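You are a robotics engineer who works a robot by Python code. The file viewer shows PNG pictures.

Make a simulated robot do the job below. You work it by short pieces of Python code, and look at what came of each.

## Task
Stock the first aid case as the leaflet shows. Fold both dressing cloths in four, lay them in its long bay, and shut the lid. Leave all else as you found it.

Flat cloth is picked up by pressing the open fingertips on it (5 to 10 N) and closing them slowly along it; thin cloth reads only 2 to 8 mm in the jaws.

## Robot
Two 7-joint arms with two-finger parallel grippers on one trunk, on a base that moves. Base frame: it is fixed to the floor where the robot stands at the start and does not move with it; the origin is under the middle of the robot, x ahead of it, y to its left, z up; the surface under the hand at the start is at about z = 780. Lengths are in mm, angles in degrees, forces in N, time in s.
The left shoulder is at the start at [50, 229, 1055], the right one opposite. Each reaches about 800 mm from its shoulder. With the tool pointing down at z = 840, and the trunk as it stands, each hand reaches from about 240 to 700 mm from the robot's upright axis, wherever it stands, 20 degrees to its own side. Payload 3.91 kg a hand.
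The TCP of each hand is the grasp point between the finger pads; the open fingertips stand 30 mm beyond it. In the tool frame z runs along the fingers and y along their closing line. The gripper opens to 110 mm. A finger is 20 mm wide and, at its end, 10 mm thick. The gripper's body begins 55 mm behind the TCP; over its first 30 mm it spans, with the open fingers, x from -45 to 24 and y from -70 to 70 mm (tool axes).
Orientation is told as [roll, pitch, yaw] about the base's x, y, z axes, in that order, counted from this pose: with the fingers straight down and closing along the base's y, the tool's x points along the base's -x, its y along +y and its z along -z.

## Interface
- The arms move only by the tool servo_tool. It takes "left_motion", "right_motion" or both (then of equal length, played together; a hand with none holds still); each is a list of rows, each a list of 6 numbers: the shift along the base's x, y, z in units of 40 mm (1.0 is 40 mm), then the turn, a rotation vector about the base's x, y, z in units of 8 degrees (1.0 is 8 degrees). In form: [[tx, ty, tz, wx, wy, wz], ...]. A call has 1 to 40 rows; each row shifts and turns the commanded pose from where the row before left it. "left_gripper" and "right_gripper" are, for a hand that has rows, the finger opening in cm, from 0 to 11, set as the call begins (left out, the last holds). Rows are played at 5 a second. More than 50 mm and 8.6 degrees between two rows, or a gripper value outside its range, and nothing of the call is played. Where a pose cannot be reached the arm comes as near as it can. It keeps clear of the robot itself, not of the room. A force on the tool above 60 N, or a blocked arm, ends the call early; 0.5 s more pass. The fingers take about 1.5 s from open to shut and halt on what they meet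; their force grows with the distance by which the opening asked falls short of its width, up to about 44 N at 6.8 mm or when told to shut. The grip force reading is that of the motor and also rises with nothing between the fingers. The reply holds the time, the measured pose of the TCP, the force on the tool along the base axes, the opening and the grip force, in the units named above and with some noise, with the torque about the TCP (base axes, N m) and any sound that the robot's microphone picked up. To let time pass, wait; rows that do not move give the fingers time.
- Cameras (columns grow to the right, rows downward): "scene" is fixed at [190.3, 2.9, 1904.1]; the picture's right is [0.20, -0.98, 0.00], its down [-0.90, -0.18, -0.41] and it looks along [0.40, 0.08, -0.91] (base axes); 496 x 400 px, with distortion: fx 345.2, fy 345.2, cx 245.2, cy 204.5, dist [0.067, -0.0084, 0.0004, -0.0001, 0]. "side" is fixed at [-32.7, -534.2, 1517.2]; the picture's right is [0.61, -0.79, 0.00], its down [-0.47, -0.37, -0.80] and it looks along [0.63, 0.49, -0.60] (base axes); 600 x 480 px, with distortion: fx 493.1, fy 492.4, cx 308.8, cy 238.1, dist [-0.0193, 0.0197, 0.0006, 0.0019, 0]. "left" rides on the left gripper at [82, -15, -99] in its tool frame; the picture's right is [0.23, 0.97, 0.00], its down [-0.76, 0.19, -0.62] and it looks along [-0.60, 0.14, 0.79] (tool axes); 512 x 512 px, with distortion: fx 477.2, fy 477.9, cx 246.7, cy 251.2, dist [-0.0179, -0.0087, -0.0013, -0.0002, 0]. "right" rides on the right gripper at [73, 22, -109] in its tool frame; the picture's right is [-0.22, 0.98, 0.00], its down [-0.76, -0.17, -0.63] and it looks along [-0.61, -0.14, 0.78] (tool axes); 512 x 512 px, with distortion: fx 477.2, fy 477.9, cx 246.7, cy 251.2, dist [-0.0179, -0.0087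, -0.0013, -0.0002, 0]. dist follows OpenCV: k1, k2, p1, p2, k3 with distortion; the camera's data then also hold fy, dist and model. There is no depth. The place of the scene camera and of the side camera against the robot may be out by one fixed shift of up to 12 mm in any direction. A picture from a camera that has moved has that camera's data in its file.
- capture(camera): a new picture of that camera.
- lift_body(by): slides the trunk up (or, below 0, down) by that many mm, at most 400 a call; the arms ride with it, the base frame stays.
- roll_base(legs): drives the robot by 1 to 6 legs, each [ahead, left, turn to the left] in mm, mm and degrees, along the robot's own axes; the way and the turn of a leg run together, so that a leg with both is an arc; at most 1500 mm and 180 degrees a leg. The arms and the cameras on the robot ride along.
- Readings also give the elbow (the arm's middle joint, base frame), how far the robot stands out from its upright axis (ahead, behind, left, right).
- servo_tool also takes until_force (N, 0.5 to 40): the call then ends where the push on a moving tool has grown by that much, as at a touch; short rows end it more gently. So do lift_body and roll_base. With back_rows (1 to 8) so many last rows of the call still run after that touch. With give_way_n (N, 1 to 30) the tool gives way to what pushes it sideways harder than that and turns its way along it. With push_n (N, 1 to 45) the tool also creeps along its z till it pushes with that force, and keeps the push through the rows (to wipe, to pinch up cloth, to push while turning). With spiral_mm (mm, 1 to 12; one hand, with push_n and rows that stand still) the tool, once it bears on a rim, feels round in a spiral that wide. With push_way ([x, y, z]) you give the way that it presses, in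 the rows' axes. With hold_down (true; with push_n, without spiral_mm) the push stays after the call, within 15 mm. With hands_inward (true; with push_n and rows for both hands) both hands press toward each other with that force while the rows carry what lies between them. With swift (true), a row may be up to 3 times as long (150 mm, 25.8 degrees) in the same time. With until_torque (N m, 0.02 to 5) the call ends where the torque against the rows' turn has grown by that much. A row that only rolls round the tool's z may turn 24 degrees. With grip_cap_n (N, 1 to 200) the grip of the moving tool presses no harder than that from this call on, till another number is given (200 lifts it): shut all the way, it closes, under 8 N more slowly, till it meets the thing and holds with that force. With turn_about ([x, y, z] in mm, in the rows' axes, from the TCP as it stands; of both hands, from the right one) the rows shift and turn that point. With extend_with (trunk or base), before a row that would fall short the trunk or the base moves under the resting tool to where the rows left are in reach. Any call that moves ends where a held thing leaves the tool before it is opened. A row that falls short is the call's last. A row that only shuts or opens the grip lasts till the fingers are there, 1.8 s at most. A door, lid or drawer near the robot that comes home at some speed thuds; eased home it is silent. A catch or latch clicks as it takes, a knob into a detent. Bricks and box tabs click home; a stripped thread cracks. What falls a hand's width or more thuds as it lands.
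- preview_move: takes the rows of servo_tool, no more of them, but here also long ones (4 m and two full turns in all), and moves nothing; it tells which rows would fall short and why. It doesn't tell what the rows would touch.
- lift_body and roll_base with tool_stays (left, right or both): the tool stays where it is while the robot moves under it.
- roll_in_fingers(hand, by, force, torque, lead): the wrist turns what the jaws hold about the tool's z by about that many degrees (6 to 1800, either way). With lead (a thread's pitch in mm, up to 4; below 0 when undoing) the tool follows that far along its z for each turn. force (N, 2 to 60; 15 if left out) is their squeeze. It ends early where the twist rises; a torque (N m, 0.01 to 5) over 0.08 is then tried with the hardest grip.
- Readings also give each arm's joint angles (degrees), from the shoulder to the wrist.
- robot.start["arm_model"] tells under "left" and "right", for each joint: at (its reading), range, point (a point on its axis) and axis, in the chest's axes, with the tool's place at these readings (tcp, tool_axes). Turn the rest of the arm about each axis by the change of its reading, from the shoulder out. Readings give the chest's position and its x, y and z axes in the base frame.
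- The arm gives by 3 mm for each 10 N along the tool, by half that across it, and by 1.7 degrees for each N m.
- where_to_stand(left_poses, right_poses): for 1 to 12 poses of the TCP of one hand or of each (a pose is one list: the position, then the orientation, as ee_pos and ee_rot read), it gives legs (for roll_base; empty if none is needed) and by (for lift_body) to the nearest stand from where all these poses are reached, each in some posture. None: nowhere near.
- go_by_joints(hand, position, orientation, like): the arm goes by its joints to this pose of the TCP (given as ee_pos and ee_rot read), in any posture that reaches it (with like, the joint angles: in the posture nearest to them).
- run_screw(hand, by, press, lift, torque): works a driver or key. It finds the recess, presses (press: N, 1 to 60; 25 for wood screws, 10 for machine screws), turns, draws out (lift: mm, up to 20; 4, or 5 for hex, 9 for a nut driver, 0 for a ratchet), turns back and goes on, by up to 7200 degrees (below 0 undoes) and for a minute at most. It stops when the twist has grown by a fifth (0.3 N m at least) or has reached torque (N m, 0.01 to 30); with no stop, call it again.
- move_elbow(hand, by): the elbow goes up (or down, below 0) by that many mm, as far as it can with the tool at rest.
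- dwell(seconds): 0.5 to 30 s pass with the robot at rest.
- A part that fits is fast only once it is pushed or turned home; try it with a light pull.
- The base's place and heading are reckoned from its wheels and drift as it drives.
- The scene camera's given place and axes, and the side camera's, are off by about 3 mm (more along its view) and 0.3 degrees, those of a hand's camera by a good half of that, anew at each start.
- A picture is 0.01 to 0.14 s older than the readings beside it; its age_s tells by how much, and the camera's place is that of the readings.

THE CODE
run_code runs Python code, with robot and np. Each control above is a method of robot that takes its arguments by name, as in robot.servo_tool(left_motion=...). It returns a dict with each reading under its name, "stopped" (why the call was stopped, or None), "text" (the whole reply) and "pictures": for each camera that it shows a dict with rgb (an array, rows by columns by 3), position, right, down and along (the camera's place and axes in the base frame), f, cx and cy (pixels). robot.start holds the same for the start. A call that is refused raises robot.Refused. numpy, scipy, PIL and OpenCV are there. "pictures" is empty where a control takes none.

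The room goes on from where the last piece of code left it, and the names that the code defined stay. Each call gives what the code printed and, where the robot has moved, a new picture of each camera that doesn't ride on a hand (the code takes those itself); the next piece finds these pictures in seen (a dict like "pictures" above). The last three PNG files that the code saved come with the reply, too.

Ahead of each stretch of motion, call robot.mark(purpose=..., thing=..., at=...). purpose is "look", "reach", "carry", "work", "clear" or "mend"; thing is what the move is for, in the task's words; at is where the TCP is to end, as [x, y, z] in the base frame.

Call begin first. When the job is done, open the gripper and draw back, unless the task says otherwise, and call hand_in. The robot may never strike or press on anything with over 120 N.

Request:
begin()

```text
The code runs in /workdir/runs/start0.
time: 0.0
left_ee_pos: [359.5, 378.9, 1003.0]
left_ee_rot: [-0.2, -0.3, -0.4]
left_force: [0.0, 0.0, 0.0]
left_torque: [0.0, 0.0, 0.0]
left_finger_gap: 110.0
left_grip_force: 0.0
left_joint angles: [86.9, 77.8, -59.4, 113.1, 100.8, -115.1, 37.1]
left_elbow: [132.9, 528.1, 1061.0]
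right_ee_pos: [472.7, 35.8, 942.2]
right_ee_rot: [-0.3, 0.4, -0.2]
right_force: [0.0, 0.0, 0.0]
right_torque: [0.0, 0.0, 0.0]
right_finger_gap: 110.0
right_grip_force: 0.0
right_joint angles: [89.2, 3.9, -74.3, 75.6, -94.4, 105.4, -108.8]
right_elbow: [360.9, -231.0, 1056.0]
trunk travel left (down, up): [-275.0, 228.0]
robot x, y, heading: [-3.0, 0.3, 0.1]
stands out: [520.0, 300.0, 590.0, 300.0]
chest position: [0.1, 0.1, 1055.1]
chest axes: [[1.0, 0.0, 0.0], [0.0, 1.0, 0.0], [0.0, 0.0, 1.0]]
at 0 s; pictures: scene, side
```

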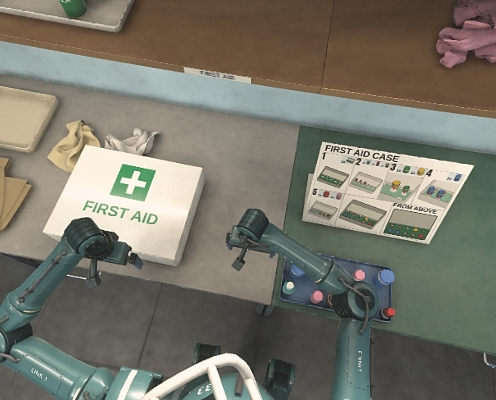

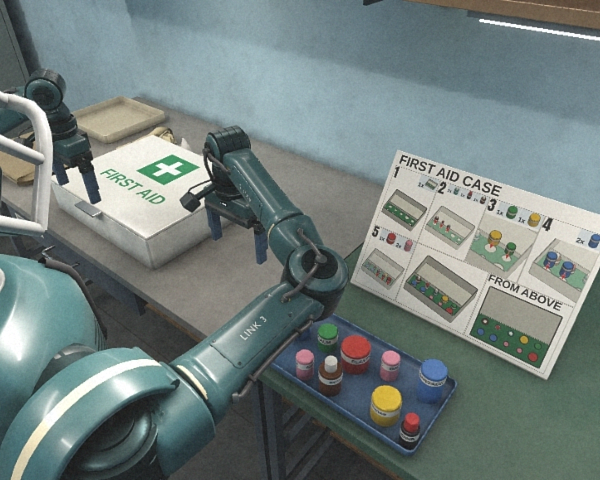

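```python
from PIL import Image
import cv2, os
print(robot.start.keys())
print(robot.start['arm_model'])
def save(p,name,scale=1,crop=None):
    im=Image.fromarray(p['rgb'] if isinstance(p,dict) else p)
    if crop: im=im.crop(crop)
    im=im.resize((int(im.width*scale),int(im.height*scale)),Image.LANCZOS)
    im.save(name)
def cap(c):
    r=robot.capture(camera=c)
    return r['pictures'][c]
P0={c:cap(c) for c in ['scene','side','left','right']}
for c in P0: print(c,{k:v for k,v in P0[c].items() if k!='rgb'})
save(P0['left'],'l.png',1.5);save(P0['right'],'r.png',1.5)
save(P0['side'],'s.png',4,(340,140,600,390))
```

```text
dict_keys(['stopped', 'text', 'time', 'left_ee_pos', 'left_ee_rot', 'left_force', 'left_torque', 'left_finger_gap', 'left_grip_force', 'left_joint angles', 'left_elbow', 'right_ee_pos', 'right_ee_rot', 'right_force', 'right_torque', 'right_finger_gap', 'right_grip_force', 'right_joint angles', 'right_elbow', 'trunk travel left (down, up)', 'robot x, y, heading', 'stands out', 'chest position', 'chest axes', 'pictures', 'arm_model'])
{'left': {'at': [86.89, 77.79, -59.45, 113.06, 100.84, -115.06, 37.09], 'range': [[-66.0, 170.0], [-23.0, 147.0], [-147.0, 147.0], [2.0, 144.0], [-164.0, 164.0], [-115.0, 115.0], [-172.0, 172.0]], 'point': [[50.0, 164.6, 0.0], [50.0, 229.0, 0.0], [69.6, 319.9, -1.1], [132.8, 528.3, 5.7], [212.2, 492.1, 50.3], [358.3, 379.8, 138.0], [358.6, 379.6, 83.0]], 'axis': [[0.0, -1.0, 0.0], [0.0542, 0.0, 0.9985], [-0.2112, -0.9774, 0.0115], [0.4495, -0.1075, -0.8868], [-0.7159, 0.5504, -0.4296], [-0.6093, -0.7929, -0.0006], [-0.0056, 0.0036, 1.0]], 'slides': [False, False, False, False, False, False, False], 'tcp': [359.3, 379.1, -52.0], 'tool_axes': [[-1.0, 0.0078, -0.0056], [0.0079, 1.0, -0.0035], [0.0056, -0.0036, -1.0]]}, 'right':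 {'at': [89.24, 3.95, -74.3, 75.58, -94.42, 105.36, -108.77], 'range': [[-66.0, 170.0], [-23.0, 147.0], [-147.0, 147.0], [2.0, 144.0], [-164.0, 164.0], [-115.0, 115.0], [-172.0, 172.0]], 'point': [[50.0, -164.6, 0.0], [50.0, -229.0, 0.0], [142.8, -235.4, -1.2], [360.6, -231.1, 1.3], [410.0, -149.6, 24.4], [474.4, 36.7, 77.0], [474.0, 36.4, 22.0]], 'axis': [[0.0, -1.0, 0.0], [-0.0133, 0.0, -0.9999], [0.9975, -0.0688, -0.0133], [-0.0058, -0.2699, 0.9629], [0.3161, 0.913, 0.2579], [-0.9454, 0.3258, 0.0056], [-0.0076, -0.005, -1.0]], 'slides': [False, False, False, False, False, False, False], 'tcp': [473.0, 35.7, -113.0], 'tool_axes': [[-1.0, 0.0043, 0.0076], [0.0043, 1.0, -0.0051], [-0.0076, -0.005, -1.0]]}}
scene {'position': array([ 190.3,    2.9, 1904.1]), 'right': array([ 0.1971, -0.9804,  0.    ]), 'down': array([-0.8953, -0.18  , -0.4075]), 'along': array([ 0.3995,  0.0803, -0.9132]), 'f': 345.2, 'cx': 245.2, 'cy': 204.5, 'fy': 345.2, 'dist': array([ 0.067 , -0.0084,  0.0004, -0.0001,  0.    ]), 'model': 'radial', 'age_s': 0.078}
side {'position': array([ -32.7, -534.2, 1517.2]), 'right': array([ 0.6142, -0.7891,  0.    ]), 'down': array([-0.473 , -0.3682, -0.8005]), 'along': array([ 0.6316,  0.4917, -0.5994]), 'f': 493.1, 'cx': 308.8, 'cy': 238.1, 'fy': 492.4, 'dist': array([-0.0193,  0.0197,  0.0006,  0.0019,  0.    ]), 'model': 'radial', 'age_s': 0.078}
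left {'position': array([ 275.8,  365.8, 1101.4]), 'right': array([-0.229 ,  0.9734, -0.0072]), 'down': array([0.7603, 0.1835, 0.6231]), 'along': array([ 0.6078,  0.1373, -0.7821]), 'f': 477.2, 'cx': 246.7, 'cy': 251.2, 'fy': 477.9, 'dist': array([-0.0179, -0.0087, -0.0013, -0.0002,  0.    ]), 'model': 'radial', 'age_s': 0.085}
right {'position': array([ 400.4,   57.7, 1051.3]), 'right': array([ 0.2236,  0.9746, -0.0051]), 'down': array([ 0.7619, -0.1715,  0.6246]), 'along': array([ 0.6079, -0.1436, -0.7809]), 'f': 477.2, 'cx': 246.7, 'cy': 251.2, 'fy': 477.9, 'dist': array([-0.0179, -0.0087, -0.0013, -0.0002,  0.    ]), 'model': 'radial', 'age_s': 0.093}
at 0 s; pictures: l.png, r.png, s.png
```

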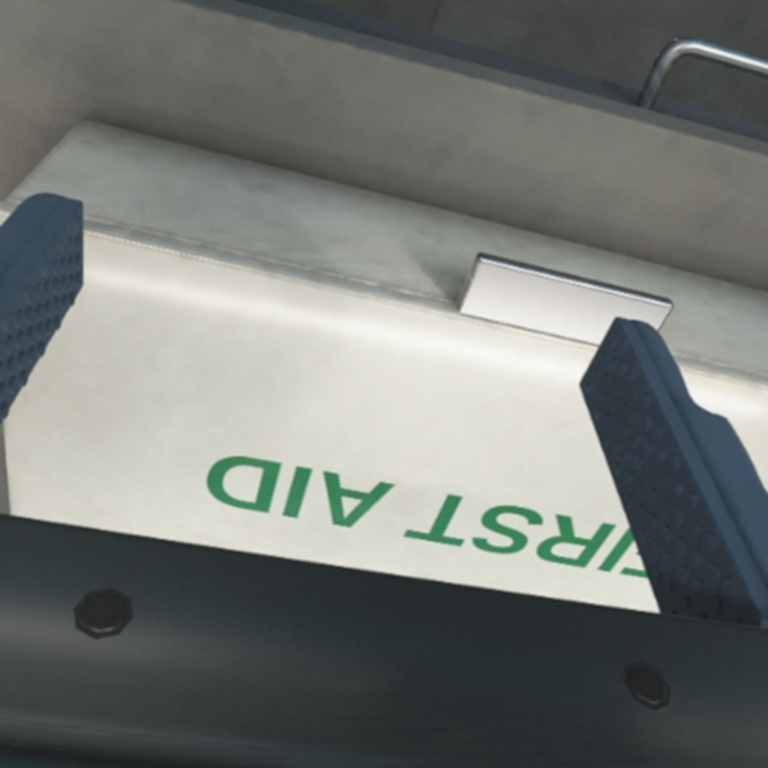

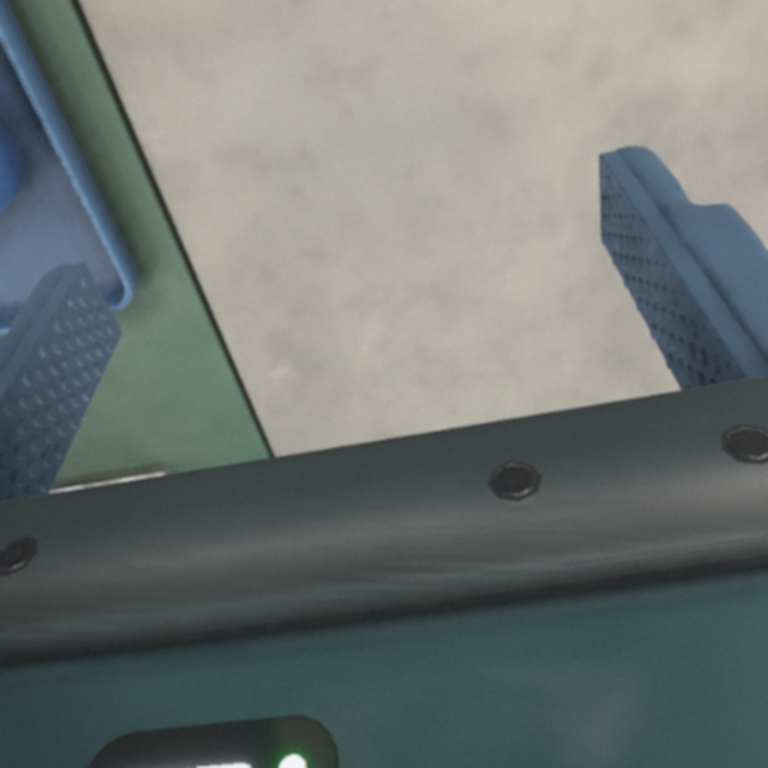

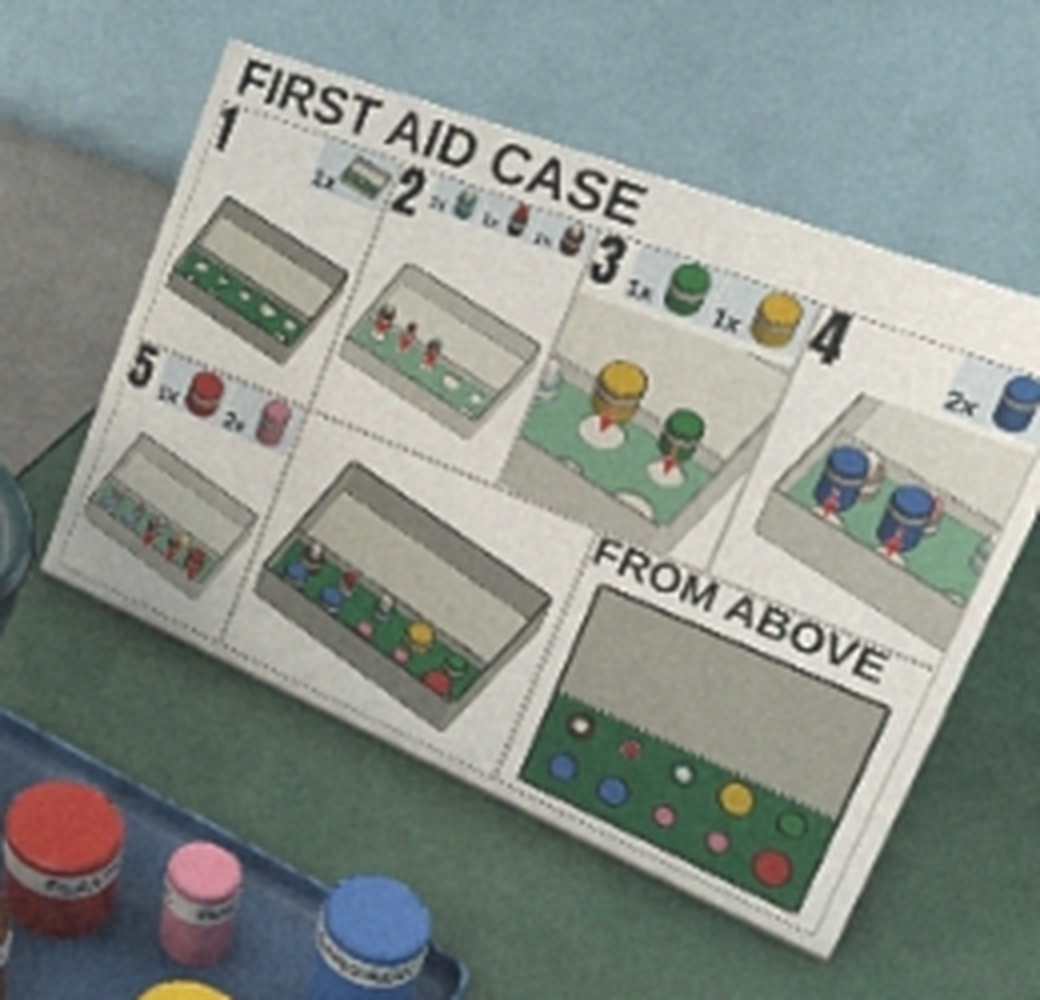

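```python
def capn(c,n=6):
    ps=[cap(c) for i in range(n)]
    p=dict(ps[-1]); p['rgb']=np.mean([q['rgb'].astype(float) for q in ps],0).round().astype(np.uint8)
    return p
S=capn('scene',10);D=capn('side',10)
save(S,'a.png',5,(0,70,240,290));save(S,'b.png',5,(260,125,490,335));save(D,'c.png',5,(260,290,480,470))
```

```text
at 0 s; pictures: a.png, b.png, c.png
```

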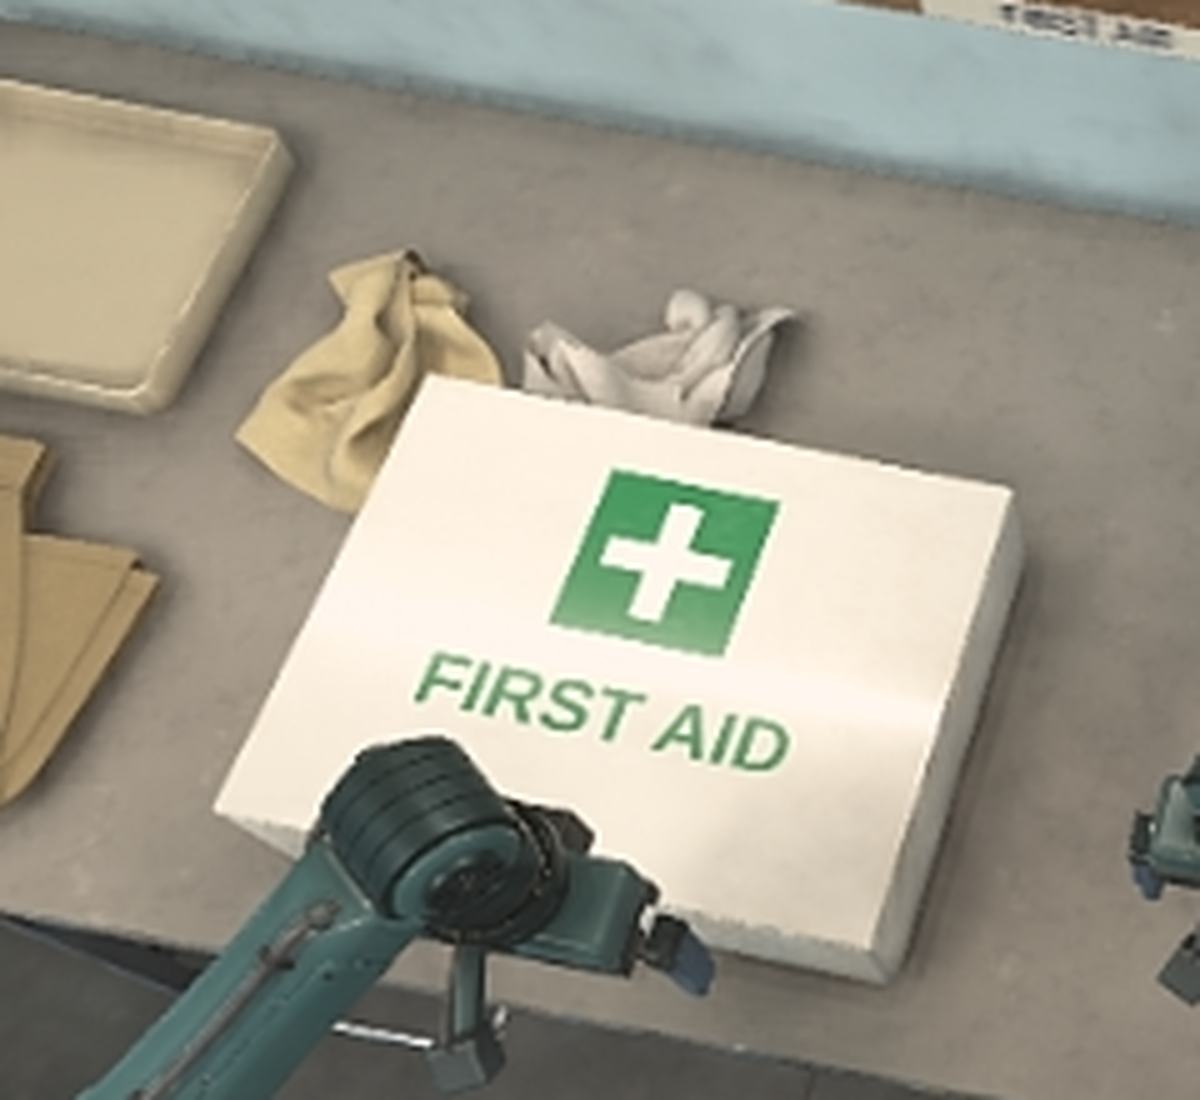

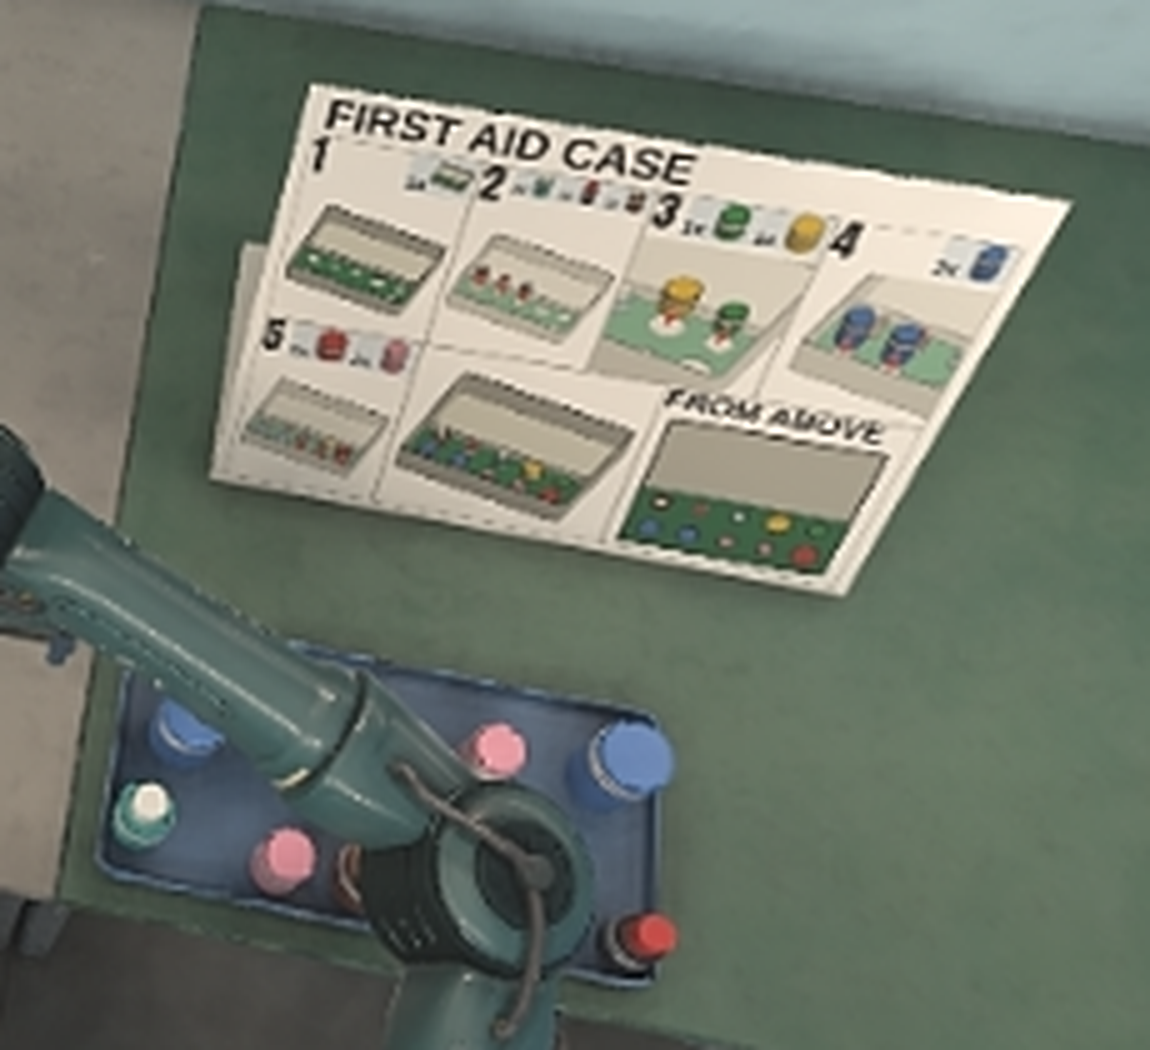

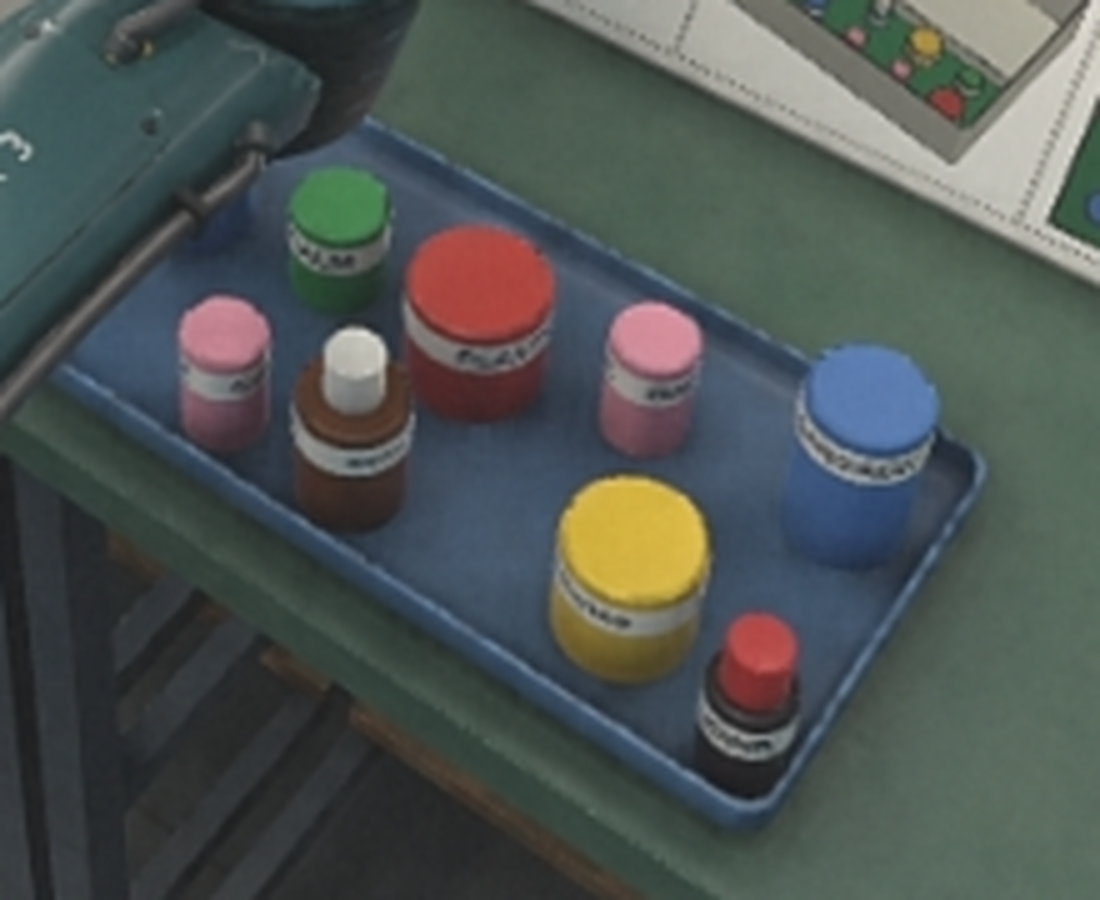

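```python
save(D,'a.png',5,(0,70,250,280));save(S,'b.png',2.4);save(D,'c.png',2)
```

```text
at 0 s; pictures: a.png, b.png, c.png
```

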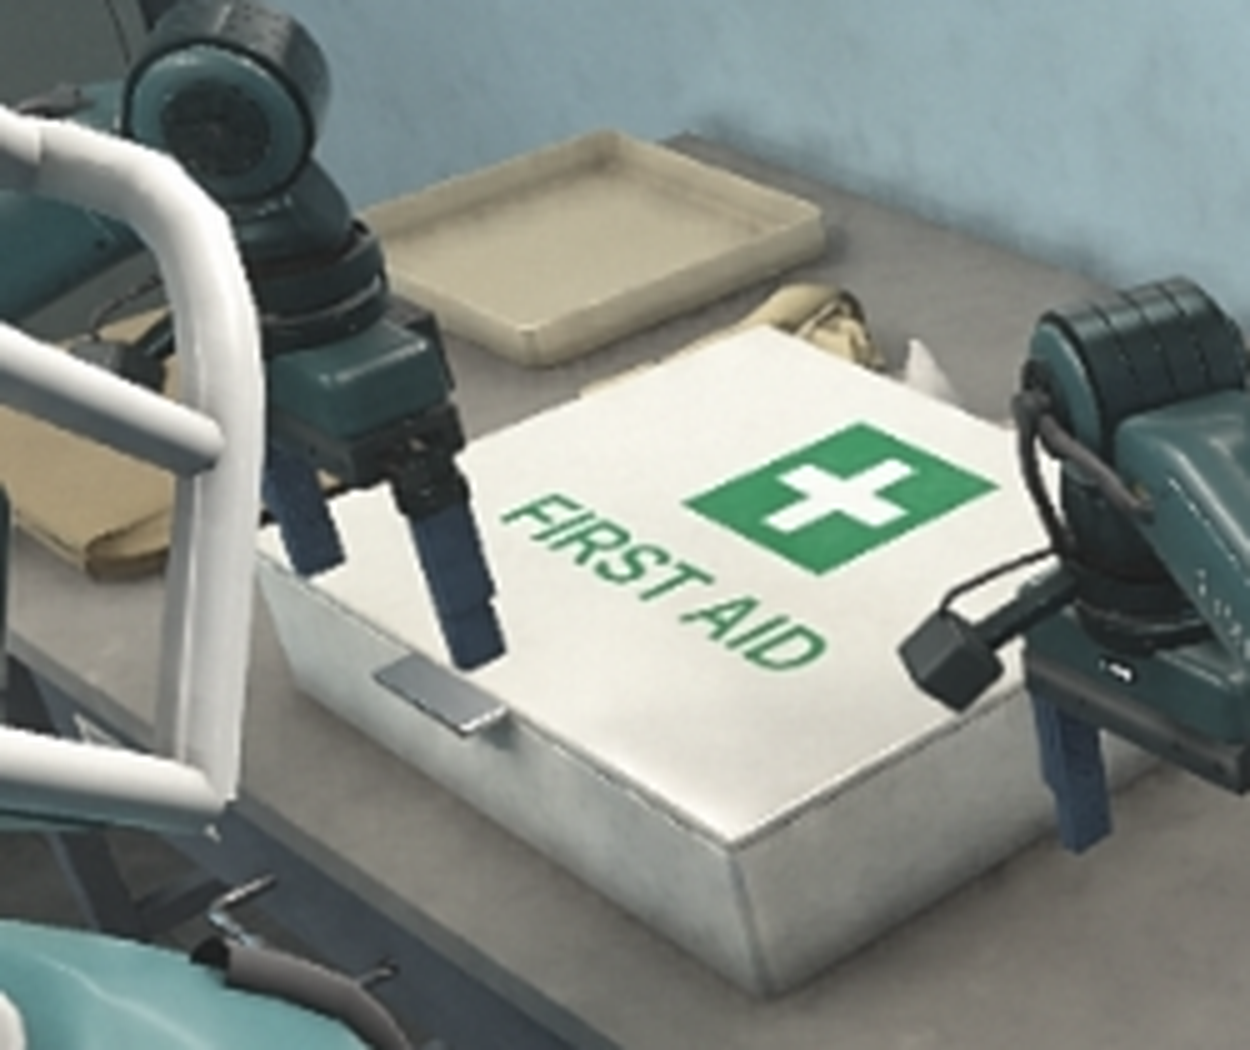

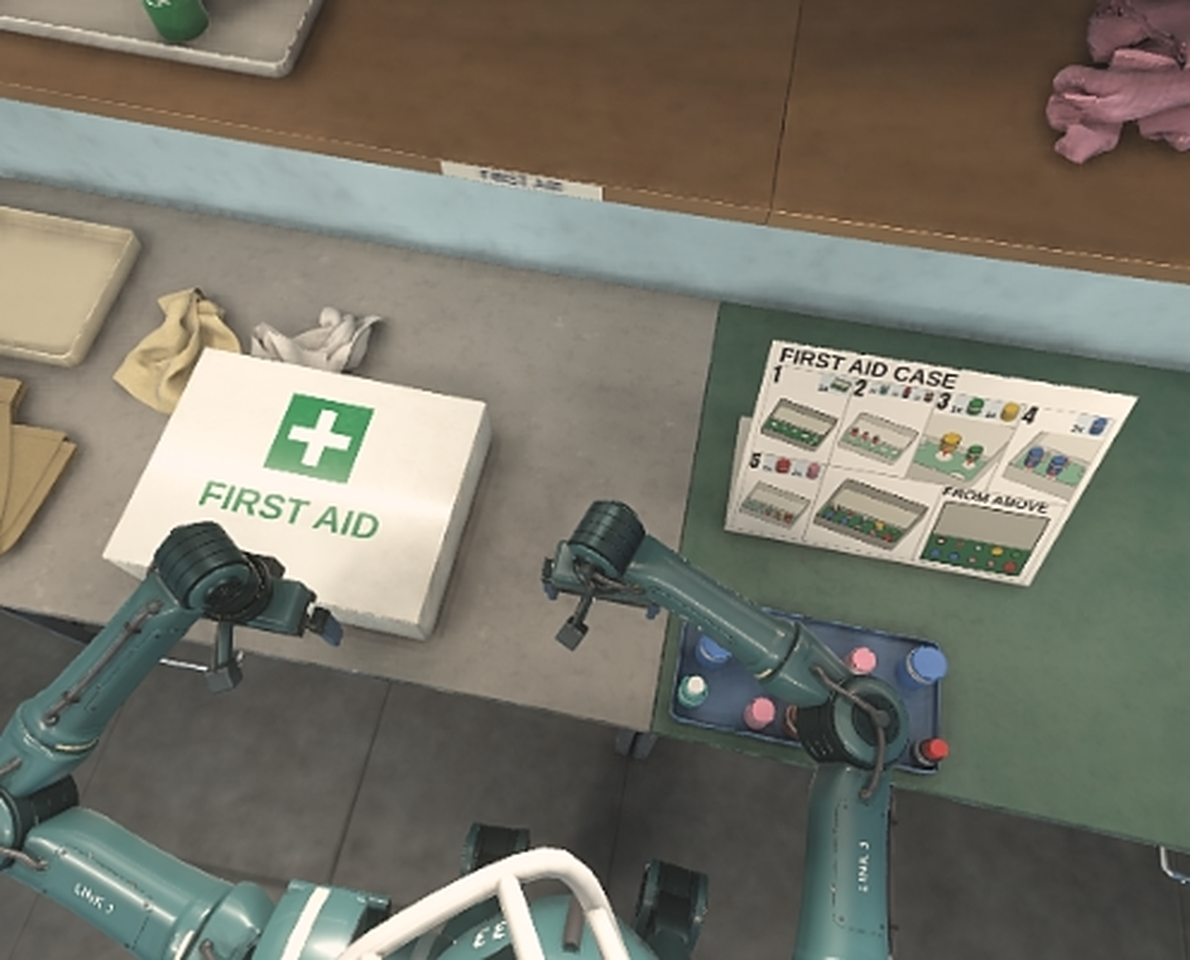

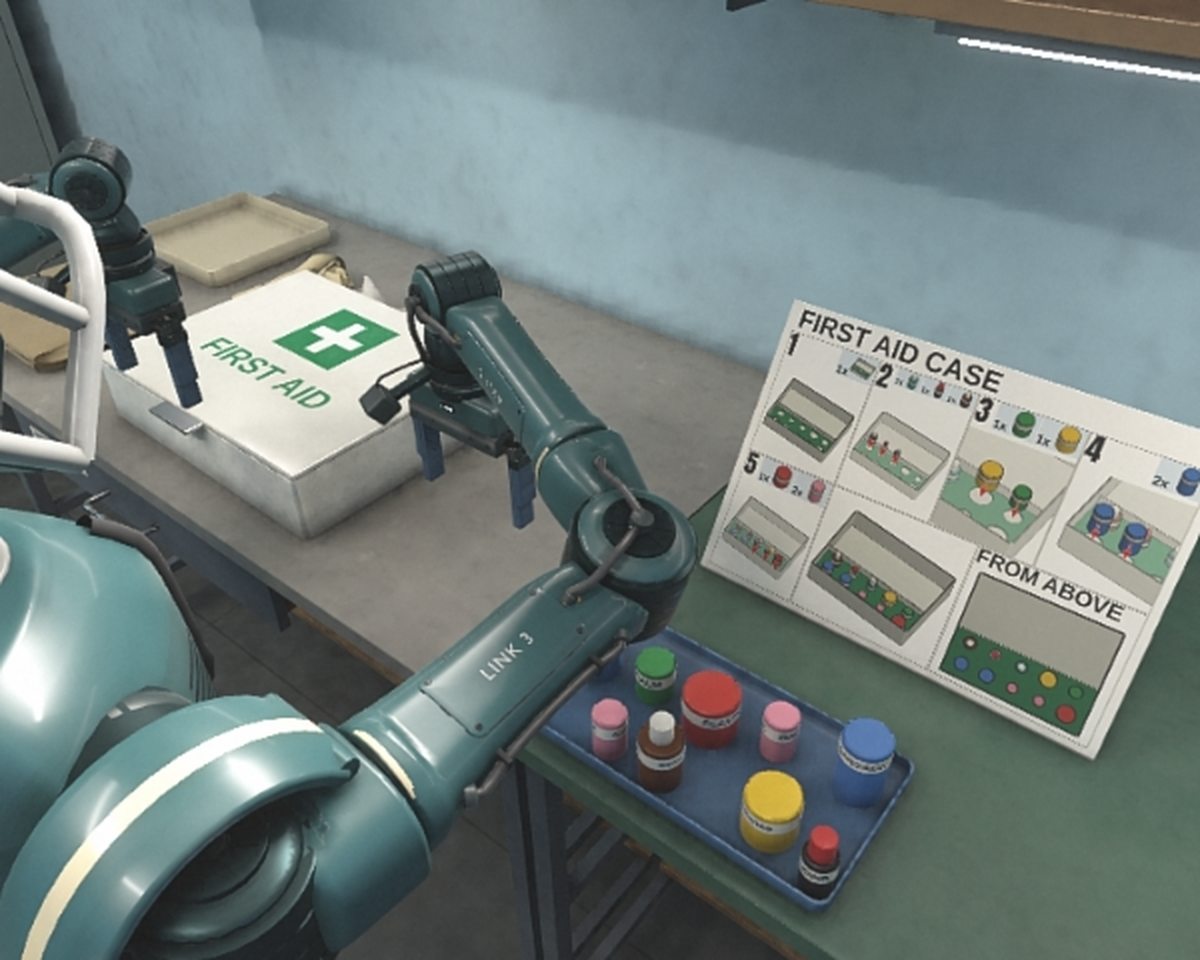

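```python
from scipy.spatial.transform import Rotation as Rot
def K(p): return np.array([[p['f'],0,p['cx']],[0,p.get('fy',p['f']),p['cy']],[0,0,1.]])
def Rc(p): return np.array([p['right'],p['down'],p['along']],float)
def ray(p,u,v):
    xy=cv2.undistortPoints(np.array([[[u,v]]],float),K(p),np.array(p['dist'],float))[0,0]
    d=Rc(p).T@np.array([xy[0],xy[1],1.]); return np.array(p['position'],float),d/np.linalg.norm(d)
def onz(p,u,v,z):
    o,d=ray(p,u,v); return o+d*(z-o[2])/d[2]
def proj(p,X):
    X=np.atleast_2d(np.array(X,float)); c=(X-np.array(p['position']))@Rc(p).T
    uv,_=cv2.projectPoints(c,np.zeros(3),np.zeros(3),K(p),np.array(p['dist'],float)); return uv[:,0,:].squeeze()
def tri(*obs):
    A=np.zeros((3,3));b=np.zeros(3);rs=[]
    for p,u,v in obs:
        o,d=ray(p,u,v);M=np.eye(3)-np.outer(d,d);A+=M;b+=M@o;rs.append((o,M))
    X=np.linalg.solve(A,b); return X,[round(float(np.linalg.norm(M@(X-o))),1) for o,M in rs]
np.set_printoptions(precision=1,suppress=True)
def cs(u,v,x0,y0,s): return (x0+(u+.5)/s-.5,y0+(v+.5)/s-.5)
Sa=lambda u,v:(S,)+cs(u,v,0,70,5)
Da=lambda u,v:(D,)+cs(u,v,0,70,5)
print('lid front right',tri(Sa(872,950),Da(733,845)))
print('lid back left',tri(Sa(430,375),Da(765,325)))
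print('lid front left',tri(Sa(215,810),Da(250,545)))
print('bottom FR',tri(Sa(888,985),Da(768,998)))
print('green sq',tri(Sa(612,468),Da(860,422)),tri(Sa(780,502),Da(1000,487)),tri(Sa(724,658),Da(820,577)),tri(Sa(549,622),Da(683,502)))
for q in [(1012,490),(430,375),(215,810),(872,950)]: print(onz(*Sa(*q),870))
for q in [(160,578),(135,550),(50,440),(25,535),(0,805),(236,438),(410,250),(350,512),(525,340),(795,315),(740,420),(150,412),(290,150),(0,915),(1020,1098)]: print(q,onz(*Sa(*q),782))
def ortho(p,z,x0,x1,y0,y1,res=1.0):
    xs=np.arange(x1,x0,-res);ys=np.arange(y1,y0,-res)
    Xg,Yg=np.meshgrid(xs,ys,indexing='ij')
    pts=np.stack([Xg,Yg,np.full_like(Xg,z,dtype=float)],-1).reshape(-1,3).astype(float)
    c=(pts-np.array(p['position']))@Rc(p).T
    x=c[:,0]/c[:,2];y=c[:,1]/c[:,2];r2=x*x+y*y;k1,k2,p1,p2,k3=p['dist']
    f=1+k1*r2+k2*r2*r2
    xd=x*f+2*p1*x*y+p2*(r2+2*x*x);yd=y*f+p1*(r2+2*y*y)+2*p2*x*y
    u=xd*p['f']+p['cx'];v=yd*p.get('fy',p['f'])+p['cy']
    bad=(c[:,2]<=0)|(r2>1.6);u[bad]=-10;v[bad]=-10
    return cv2.remap(p['rgb'],u.reshape(Xg.shape).astype(np.float32),v.reshape(Xg.shape).astype(np.float32),cv2.INTER_CUBIC)
def grid(im,x0,x1,y0,y1,res,step=100):
    im=im.copy()
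    for x in range(int(np.ceil(x0/step))*step,int(x1),step):
        r=int(round((x1-x)/res));ov=im.copy();cv2.line(ov,(0,r),(im.shape[1],r),(255,255,0),1);im=cv2.addWeighted(ov,.35,im,.65,0);cv2.putText(im,str(x),(2,r-2),0,.45,(255,0,0),1)
    for y in range(int(np.ceil(y0/step))*step,int(y1),step):
        c=int(round((y1-y)/res));ov=im.copy();cv2.line(ov,(c,0),(c,im.shape[0]),(255,255,0),1);im=cv2.addWeighted(ov,.35,im,.65,0);cv2.putText(im,str(y),(c+2,12),0,.45,(255,0,0),1)
    return im
def og(p,z,x0,x1,y0,y1,res,name,step=100):
    save(grid(ortho(p,z,x0,x1,y0,y1,res),x0,x1,y0,y1,res,step),name)
og(S,780,200,1200,-700,1200,1.3,'a.png');og(D,780,200,1200,-700,1300,1.3,'b.png')
```

```text
lid front right (array([419.9, 267. , 878.9]), [2.5, 2.5])
lid back left (array([754.3, 676.9, 882.3]), [3.5, 3.5])
lid front left (array([430.1, 687.6, 875.3]), [3.0, 3.0])
bottom FR (array([420.8, 273.4, 787.5]), [3.7, 3.7])
green sq (array([708.1, 531.7, 882. ]), [2.7, 2.7]) (array([705.8, 413.6, 881.3]), [2.7, 2.7]) (array([586.7, 414.4, 881.5]), [2.0, 2.0]) (array([589.2, 531.4, 883.5]), [2.9, 2.9])
[749.6 266.8 870. ]
[757.7 686.3 870. ]
[428.6 692.3 870. ]
[419.6 270.4 870. ]
(160, 578) [605.2 862.9 782. ]
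(135, 550) [622.7 889.5 782. ]
(50, 440) [695.8 988.  782. ]
(25, 535) [618.8 968.5 782. ]
(0, 805) [425.8 888.1 782. ]
(236, 438) [724.7 860.4 782. ]
(410, 250) [912.3 802.2 782. ]
(350, 512) [682.4 755.9 782. ]
(525, 340) [850.8 686.7 782. ]
(795, 315) [915.4 492.7 782. ]
(740, 420) [815.2 505.2 782. ]
(150, 412) [733.  929.8 782. ]
(290, 150) [984.7 929.7 782. ]
(0, 915) [355.7 851.7 782. ]
(1020, 1098) [364.6 173.4 782. ]
at 0 s; pictures: a.png, b.png
```

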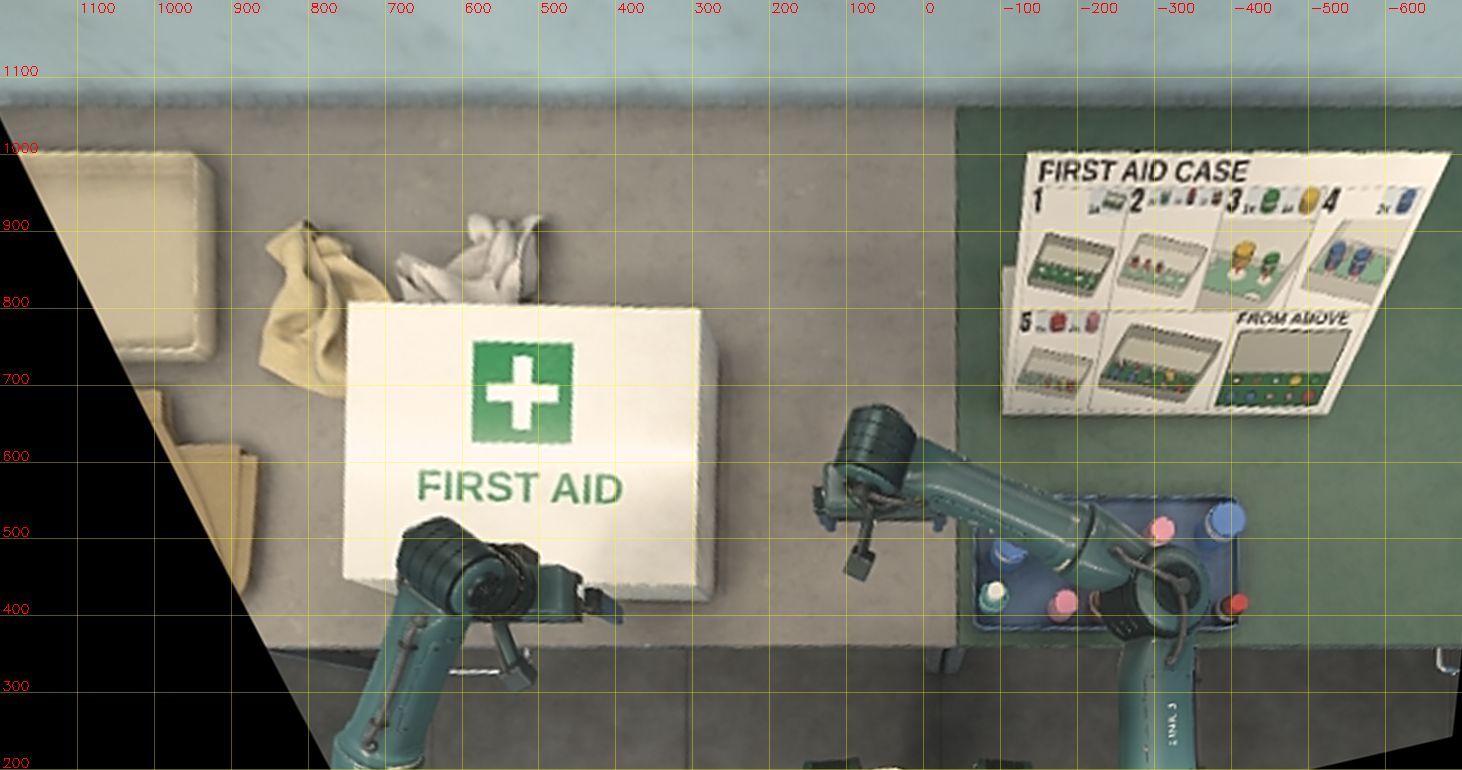

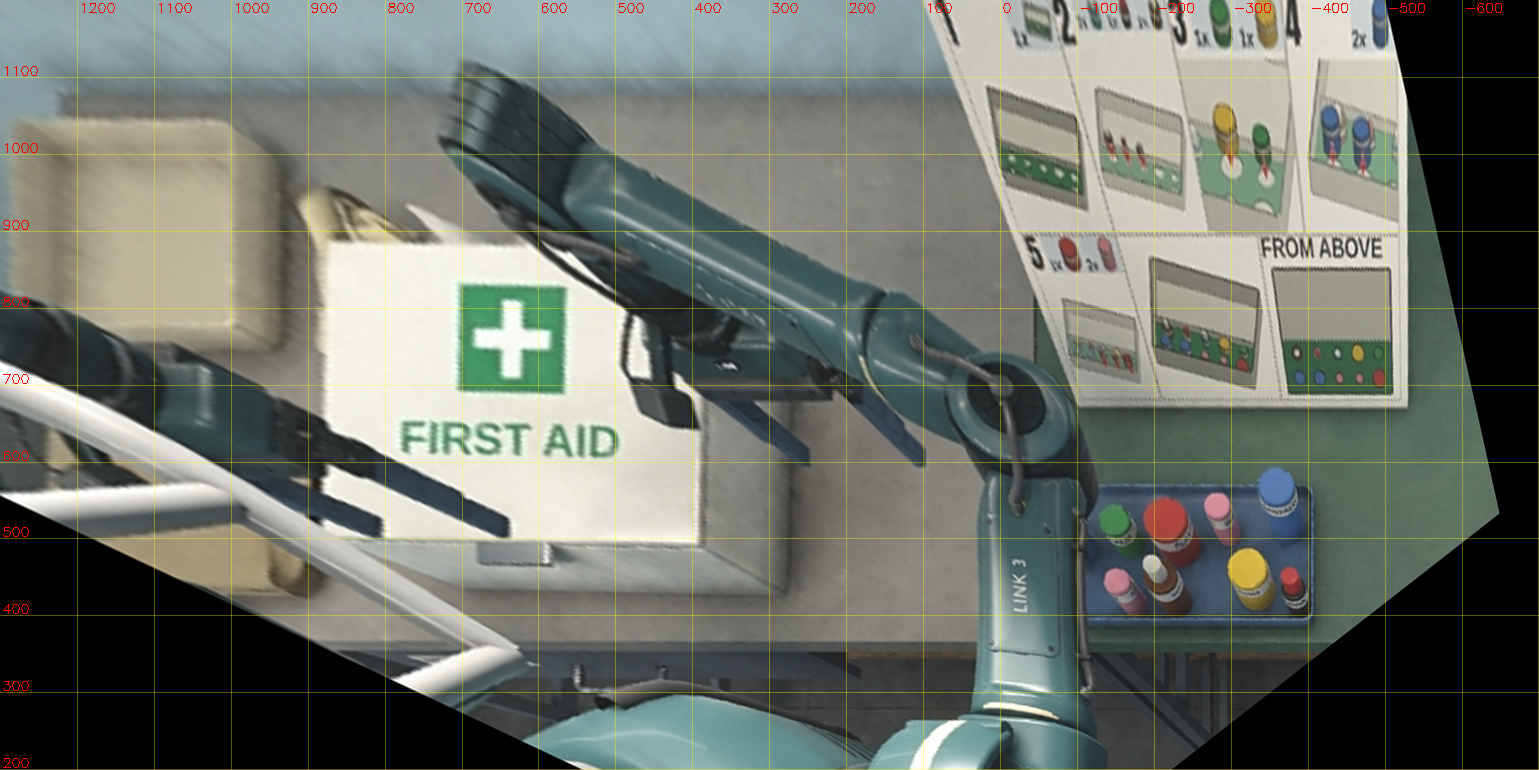

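```python
L0=capn('left',6)
La=lambda u,v:(L0,)+cs(u,v,0,0,1.5)
print('tab outer R',tri(La(479,255),Da(465,731)))
print('tab outer L',tri(La(671,301),Da(375,678)))
print('tab inner R',tri(La(460,314),Da(510,707)))
print('bottom FR',tri(La(85,122),Da(768,998)),tri(La(85,122),Sa(888,985)))
# shelf front edge: line along y; intersect planes from both cameras
def xzline(p,u,v):
    o,d=ray(p,u,v);return o[[0,2]],d[[0,2]]
def isect(a,b):
    t=np.linalg.solve(np.array([a[1],-b[1]]).T,b[0]-a[0]);return a[0]+t[0]*a[1]
print('shelf lower edge',isect(xzline(S,*cs(900,243,0,0,2.4)),xzline(D,*cs(1100,42,0,0,2))))
save(D,'a.png',4,(350,0,600,70));save(S,'b.png',8,(0,140,60,250));save(D,'c.png',10,(0,120,90,200))
```

```text
tab outer R (array([391.3, 428.1, 882.8]), [5.9, 5.9])
tab outer L (array([391.1, 501.1, 883.9]), [4.8, 4.8])
tab inner R (array([416.6, 430. , 881.7]), [5.5, 5.5])
bottom FR (array([414.9, 265.8, 791.3]), [6.1, 6.1]) (array([410.8, 270.5, 797.1]), [4.9, 4.9])
shelf lower edge [ 695.2 1361.2]
at 0 s; pictures: a.png, b.png, c.png
```

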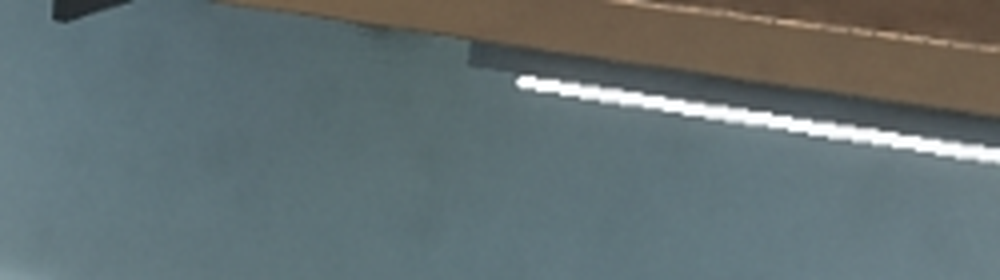

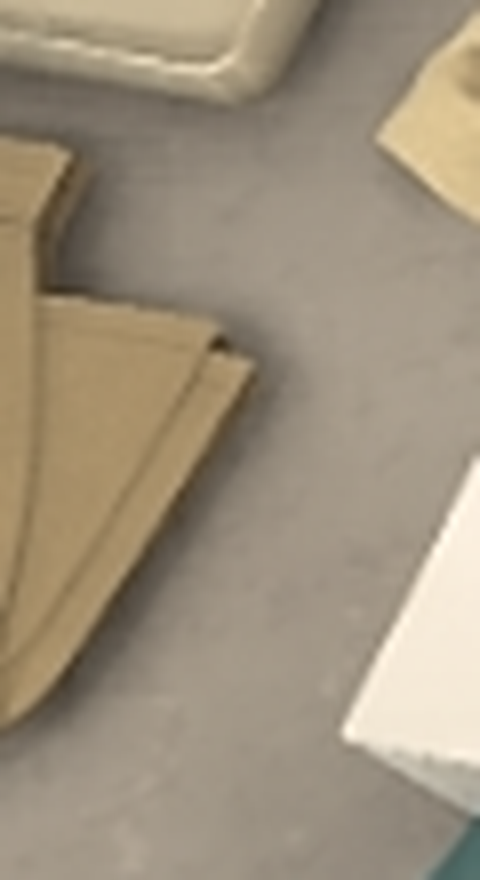

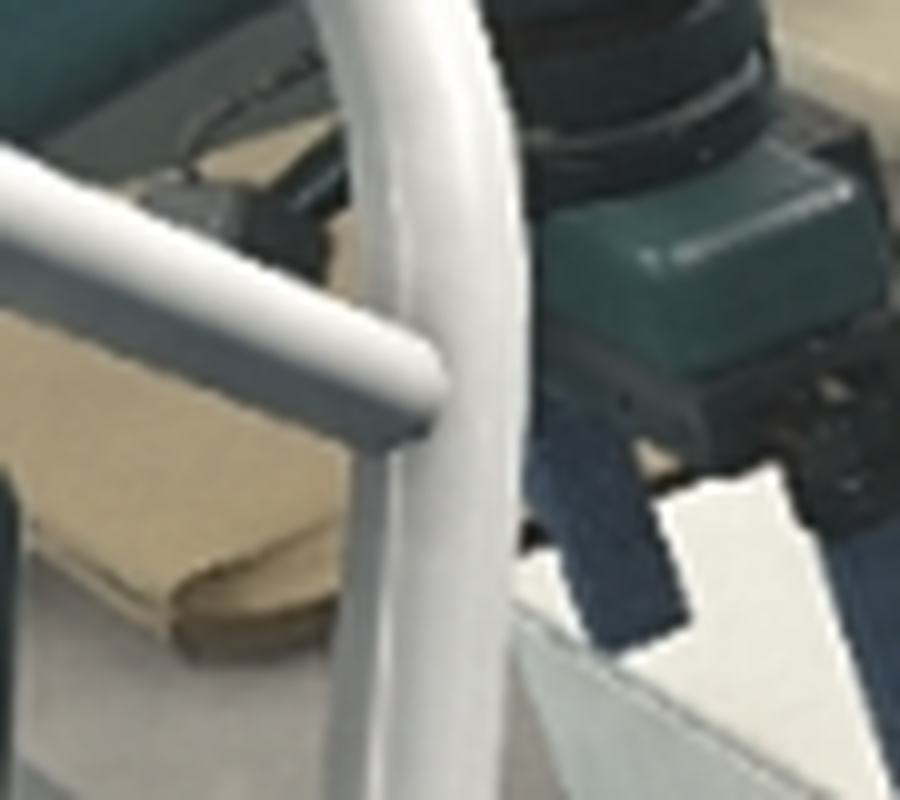

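```python
AM=robot.start['arm_model']
def fk(hand,q,full=False):
    m=AM[hand];R=np.eye(3);t=np.zeros(3);pts=[]
    for i in range(7):
        a=np.array(m['axis'][i],float);a/=np.linalg.norm(a);p=np.array(m['point'][i],float)
        pts.append(R@p+t)
        Ri=Rot.from_rotvec(a*np.radians(q[i]-m['at'][i])).as_matrix()
        t=R@(p-Ri@p)+t;R=R@Ri
    T=R@np.array(m['tcp'])+t;A=R@np.array(m['tool_axes']).T
    return (T,A,np.array(pts)) if full else (T,A)
R0=np.diag([-1.,1,-1])
def rpy2R(r): return Rot.from_euler('xyz',r,degrees=True).as_matrix()@R0
def R2rpy(R): return Rot.from_matrix(R@R0.T).as_euler('xyz',degrees=True)
for h in AM:
    T,A,pts=fk(h,AM[h]['at'],True);print(h,T,np.round(A,2),np.round(rpy2R(robot.start[h+'_ee_rot']),2),np.linalg.norm(pts[3]-pts[1]),np.linalg.norm(pts[5]-pts[3]))
    q=np.array(AM[h]['at']);
    for e in [2,15,30,60,90,144]:
        q[3]=e;pts=fk(h,q,True)[2];print(e,round(np.linalg.norm(pts[5]-pts[1])),end='; ')
    print()
o,d=ray(S,*cs(770,222,0,0,2.4));print('seam',o+d*(-42-o[1])/d[1])
for px in [(205,350),(280,365),(294,362),(195,345)]: print(px,onz(S,*px,150))
Sb=lambda u,v:(S,)+cs(u,v,260,125,5)
Dc=lambda u,v:(D,)+cs(u,v,260,290,5)
print('pinkF',tri(Sb(290,853),Dc(225,328)))
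print('pinkB',tri(Sb(499,750),Dc(654,337)))
print('blueR',tri(Sb(637,757),Dc(871,395)))
print('black',tri(Sb(654,935),Dc(761,641)))
for n,q,z in [('green',(341,203),830),('red',(481,280),836),('brown',(356,348),860),('yellow',(634,536),832)]: print(n,onz(*Dc(*q),z))
print('teal',onz(*Sb(150,800),850),'blueL',onz(*Sb(190,715),845))
print('tray corner',tri(Sb(655,980),Dc(752,820)),tri(Sb(652,715),Dc(982,462)))
```

```text
left [359.3 379.1 -52. ] [[-1.  0.  0.]
 [ 0.  1. -0.]
 [-0. -0. -1.]] [[-1.  0.  0.]
 [ 0.  1. -0.]
 [-0. -0. -1.]] 310.5943012999433 300.6755560400612
2 611; 15 610; 30 600; 60 548; 90 460; 144 227; 
right [ 473.    35.7 -113. ] [[-1.  0. -0.]
 [ 0.  1. -0.]
 [ 0. -0. -1.]] [[-1.  0. -0.]
 [ 0.  1. -0.]
 [ 0. -0. -1.]] 310.6098195485777 300.66221910975116
2 611; 15 610; 30 600; 60 548; 90 460; 144 227; 
seam [ 635.7  -42.  1427.4]
(205, 350) [197.1 194.3 150. ]
(280, 365) [ 204.5 -155.9  150. ]
(294, 362) [ 229.5 -216.6  150. ]
(195, 345) [208.7 245.2 150. ]
pinkF (array([ 409.7, -177.7,  833.6]), [2.3, 2.3])
pinkB (array([ 498.8, -297.6,  832.4]), [3.1, 3.1])
blueR (array([ 506.3, -373.4,  851.8]), [3.5, 3.5])
black (array([ 405.6, -387.5,  845.6]), [3.8, 3.8])
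green [ 487.2 -174.2  830. ]
red [ 483.6 -238.4  836. ]
brown [ 415.  -232.2  860. ]
yellow [ 427.2 -335.4  832. ]
teal [418.4 -87.9 850. ] blueL [ 475.9 -105.1  845. ]
tray corner (array([ 387.3, -405.6,  791.6]), [0.1, 0.1]) (array([ 553.4, -403.3,  791.2]), [3.1, 3.1])
at 0 s; pictures: none, as the robot has not moved
```

```python
for a,b in [((900,229),(800,24)),((1100,256),(950,42)),((900,243),(800,88)),((1100,270),(400,25)),((300,147),(400,25))]:
    print(isect(xzline(S,*cs(*a,0,0,2.4)),xzline(D,*cs(*b,350,0,4))))
o,d=ray(S,*cs(770,222,0,0,2.4));print('seam',o+d*(695-o[0])/d[0])
o,d=ray(D,*cs(60,20,350,0,4));print('bracket',[o+d*(x-o[0])/d[0] for x in (700,800,900,1060)])
o,d=ray(D,*cs(520,82,350,0,4));print('lamp',[o+d*(x-o[0])/d[0] for x in (700,800,900,1060)])
save(S,'a.png',4,(150,0,400,130))
```

```text
[ 692.4 1379.3]
[ 691.9 1379.7]
[ 696.4 1359.9]
[ 695.2 1361.7]
[ 697.6 1361.1]
seam [ 695.  -48. 1364.]
bracket [array([ 700. ,  -77.2, 1344.5]), array([ 800. ,  -14.9, 1320.9]), array([ 900. ,   47.5, 1297.3]), array([1060. ,  147.3, 1259.6])]
lamp [array([ 700. , -269.2, 1347.9]), array([ 800. , -233.1, 1324.8]), array([ 900. , -196.9, 1301.7]), array([1060. , -139. , 1264.8])]
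at 0 s; pictures: a.png
```

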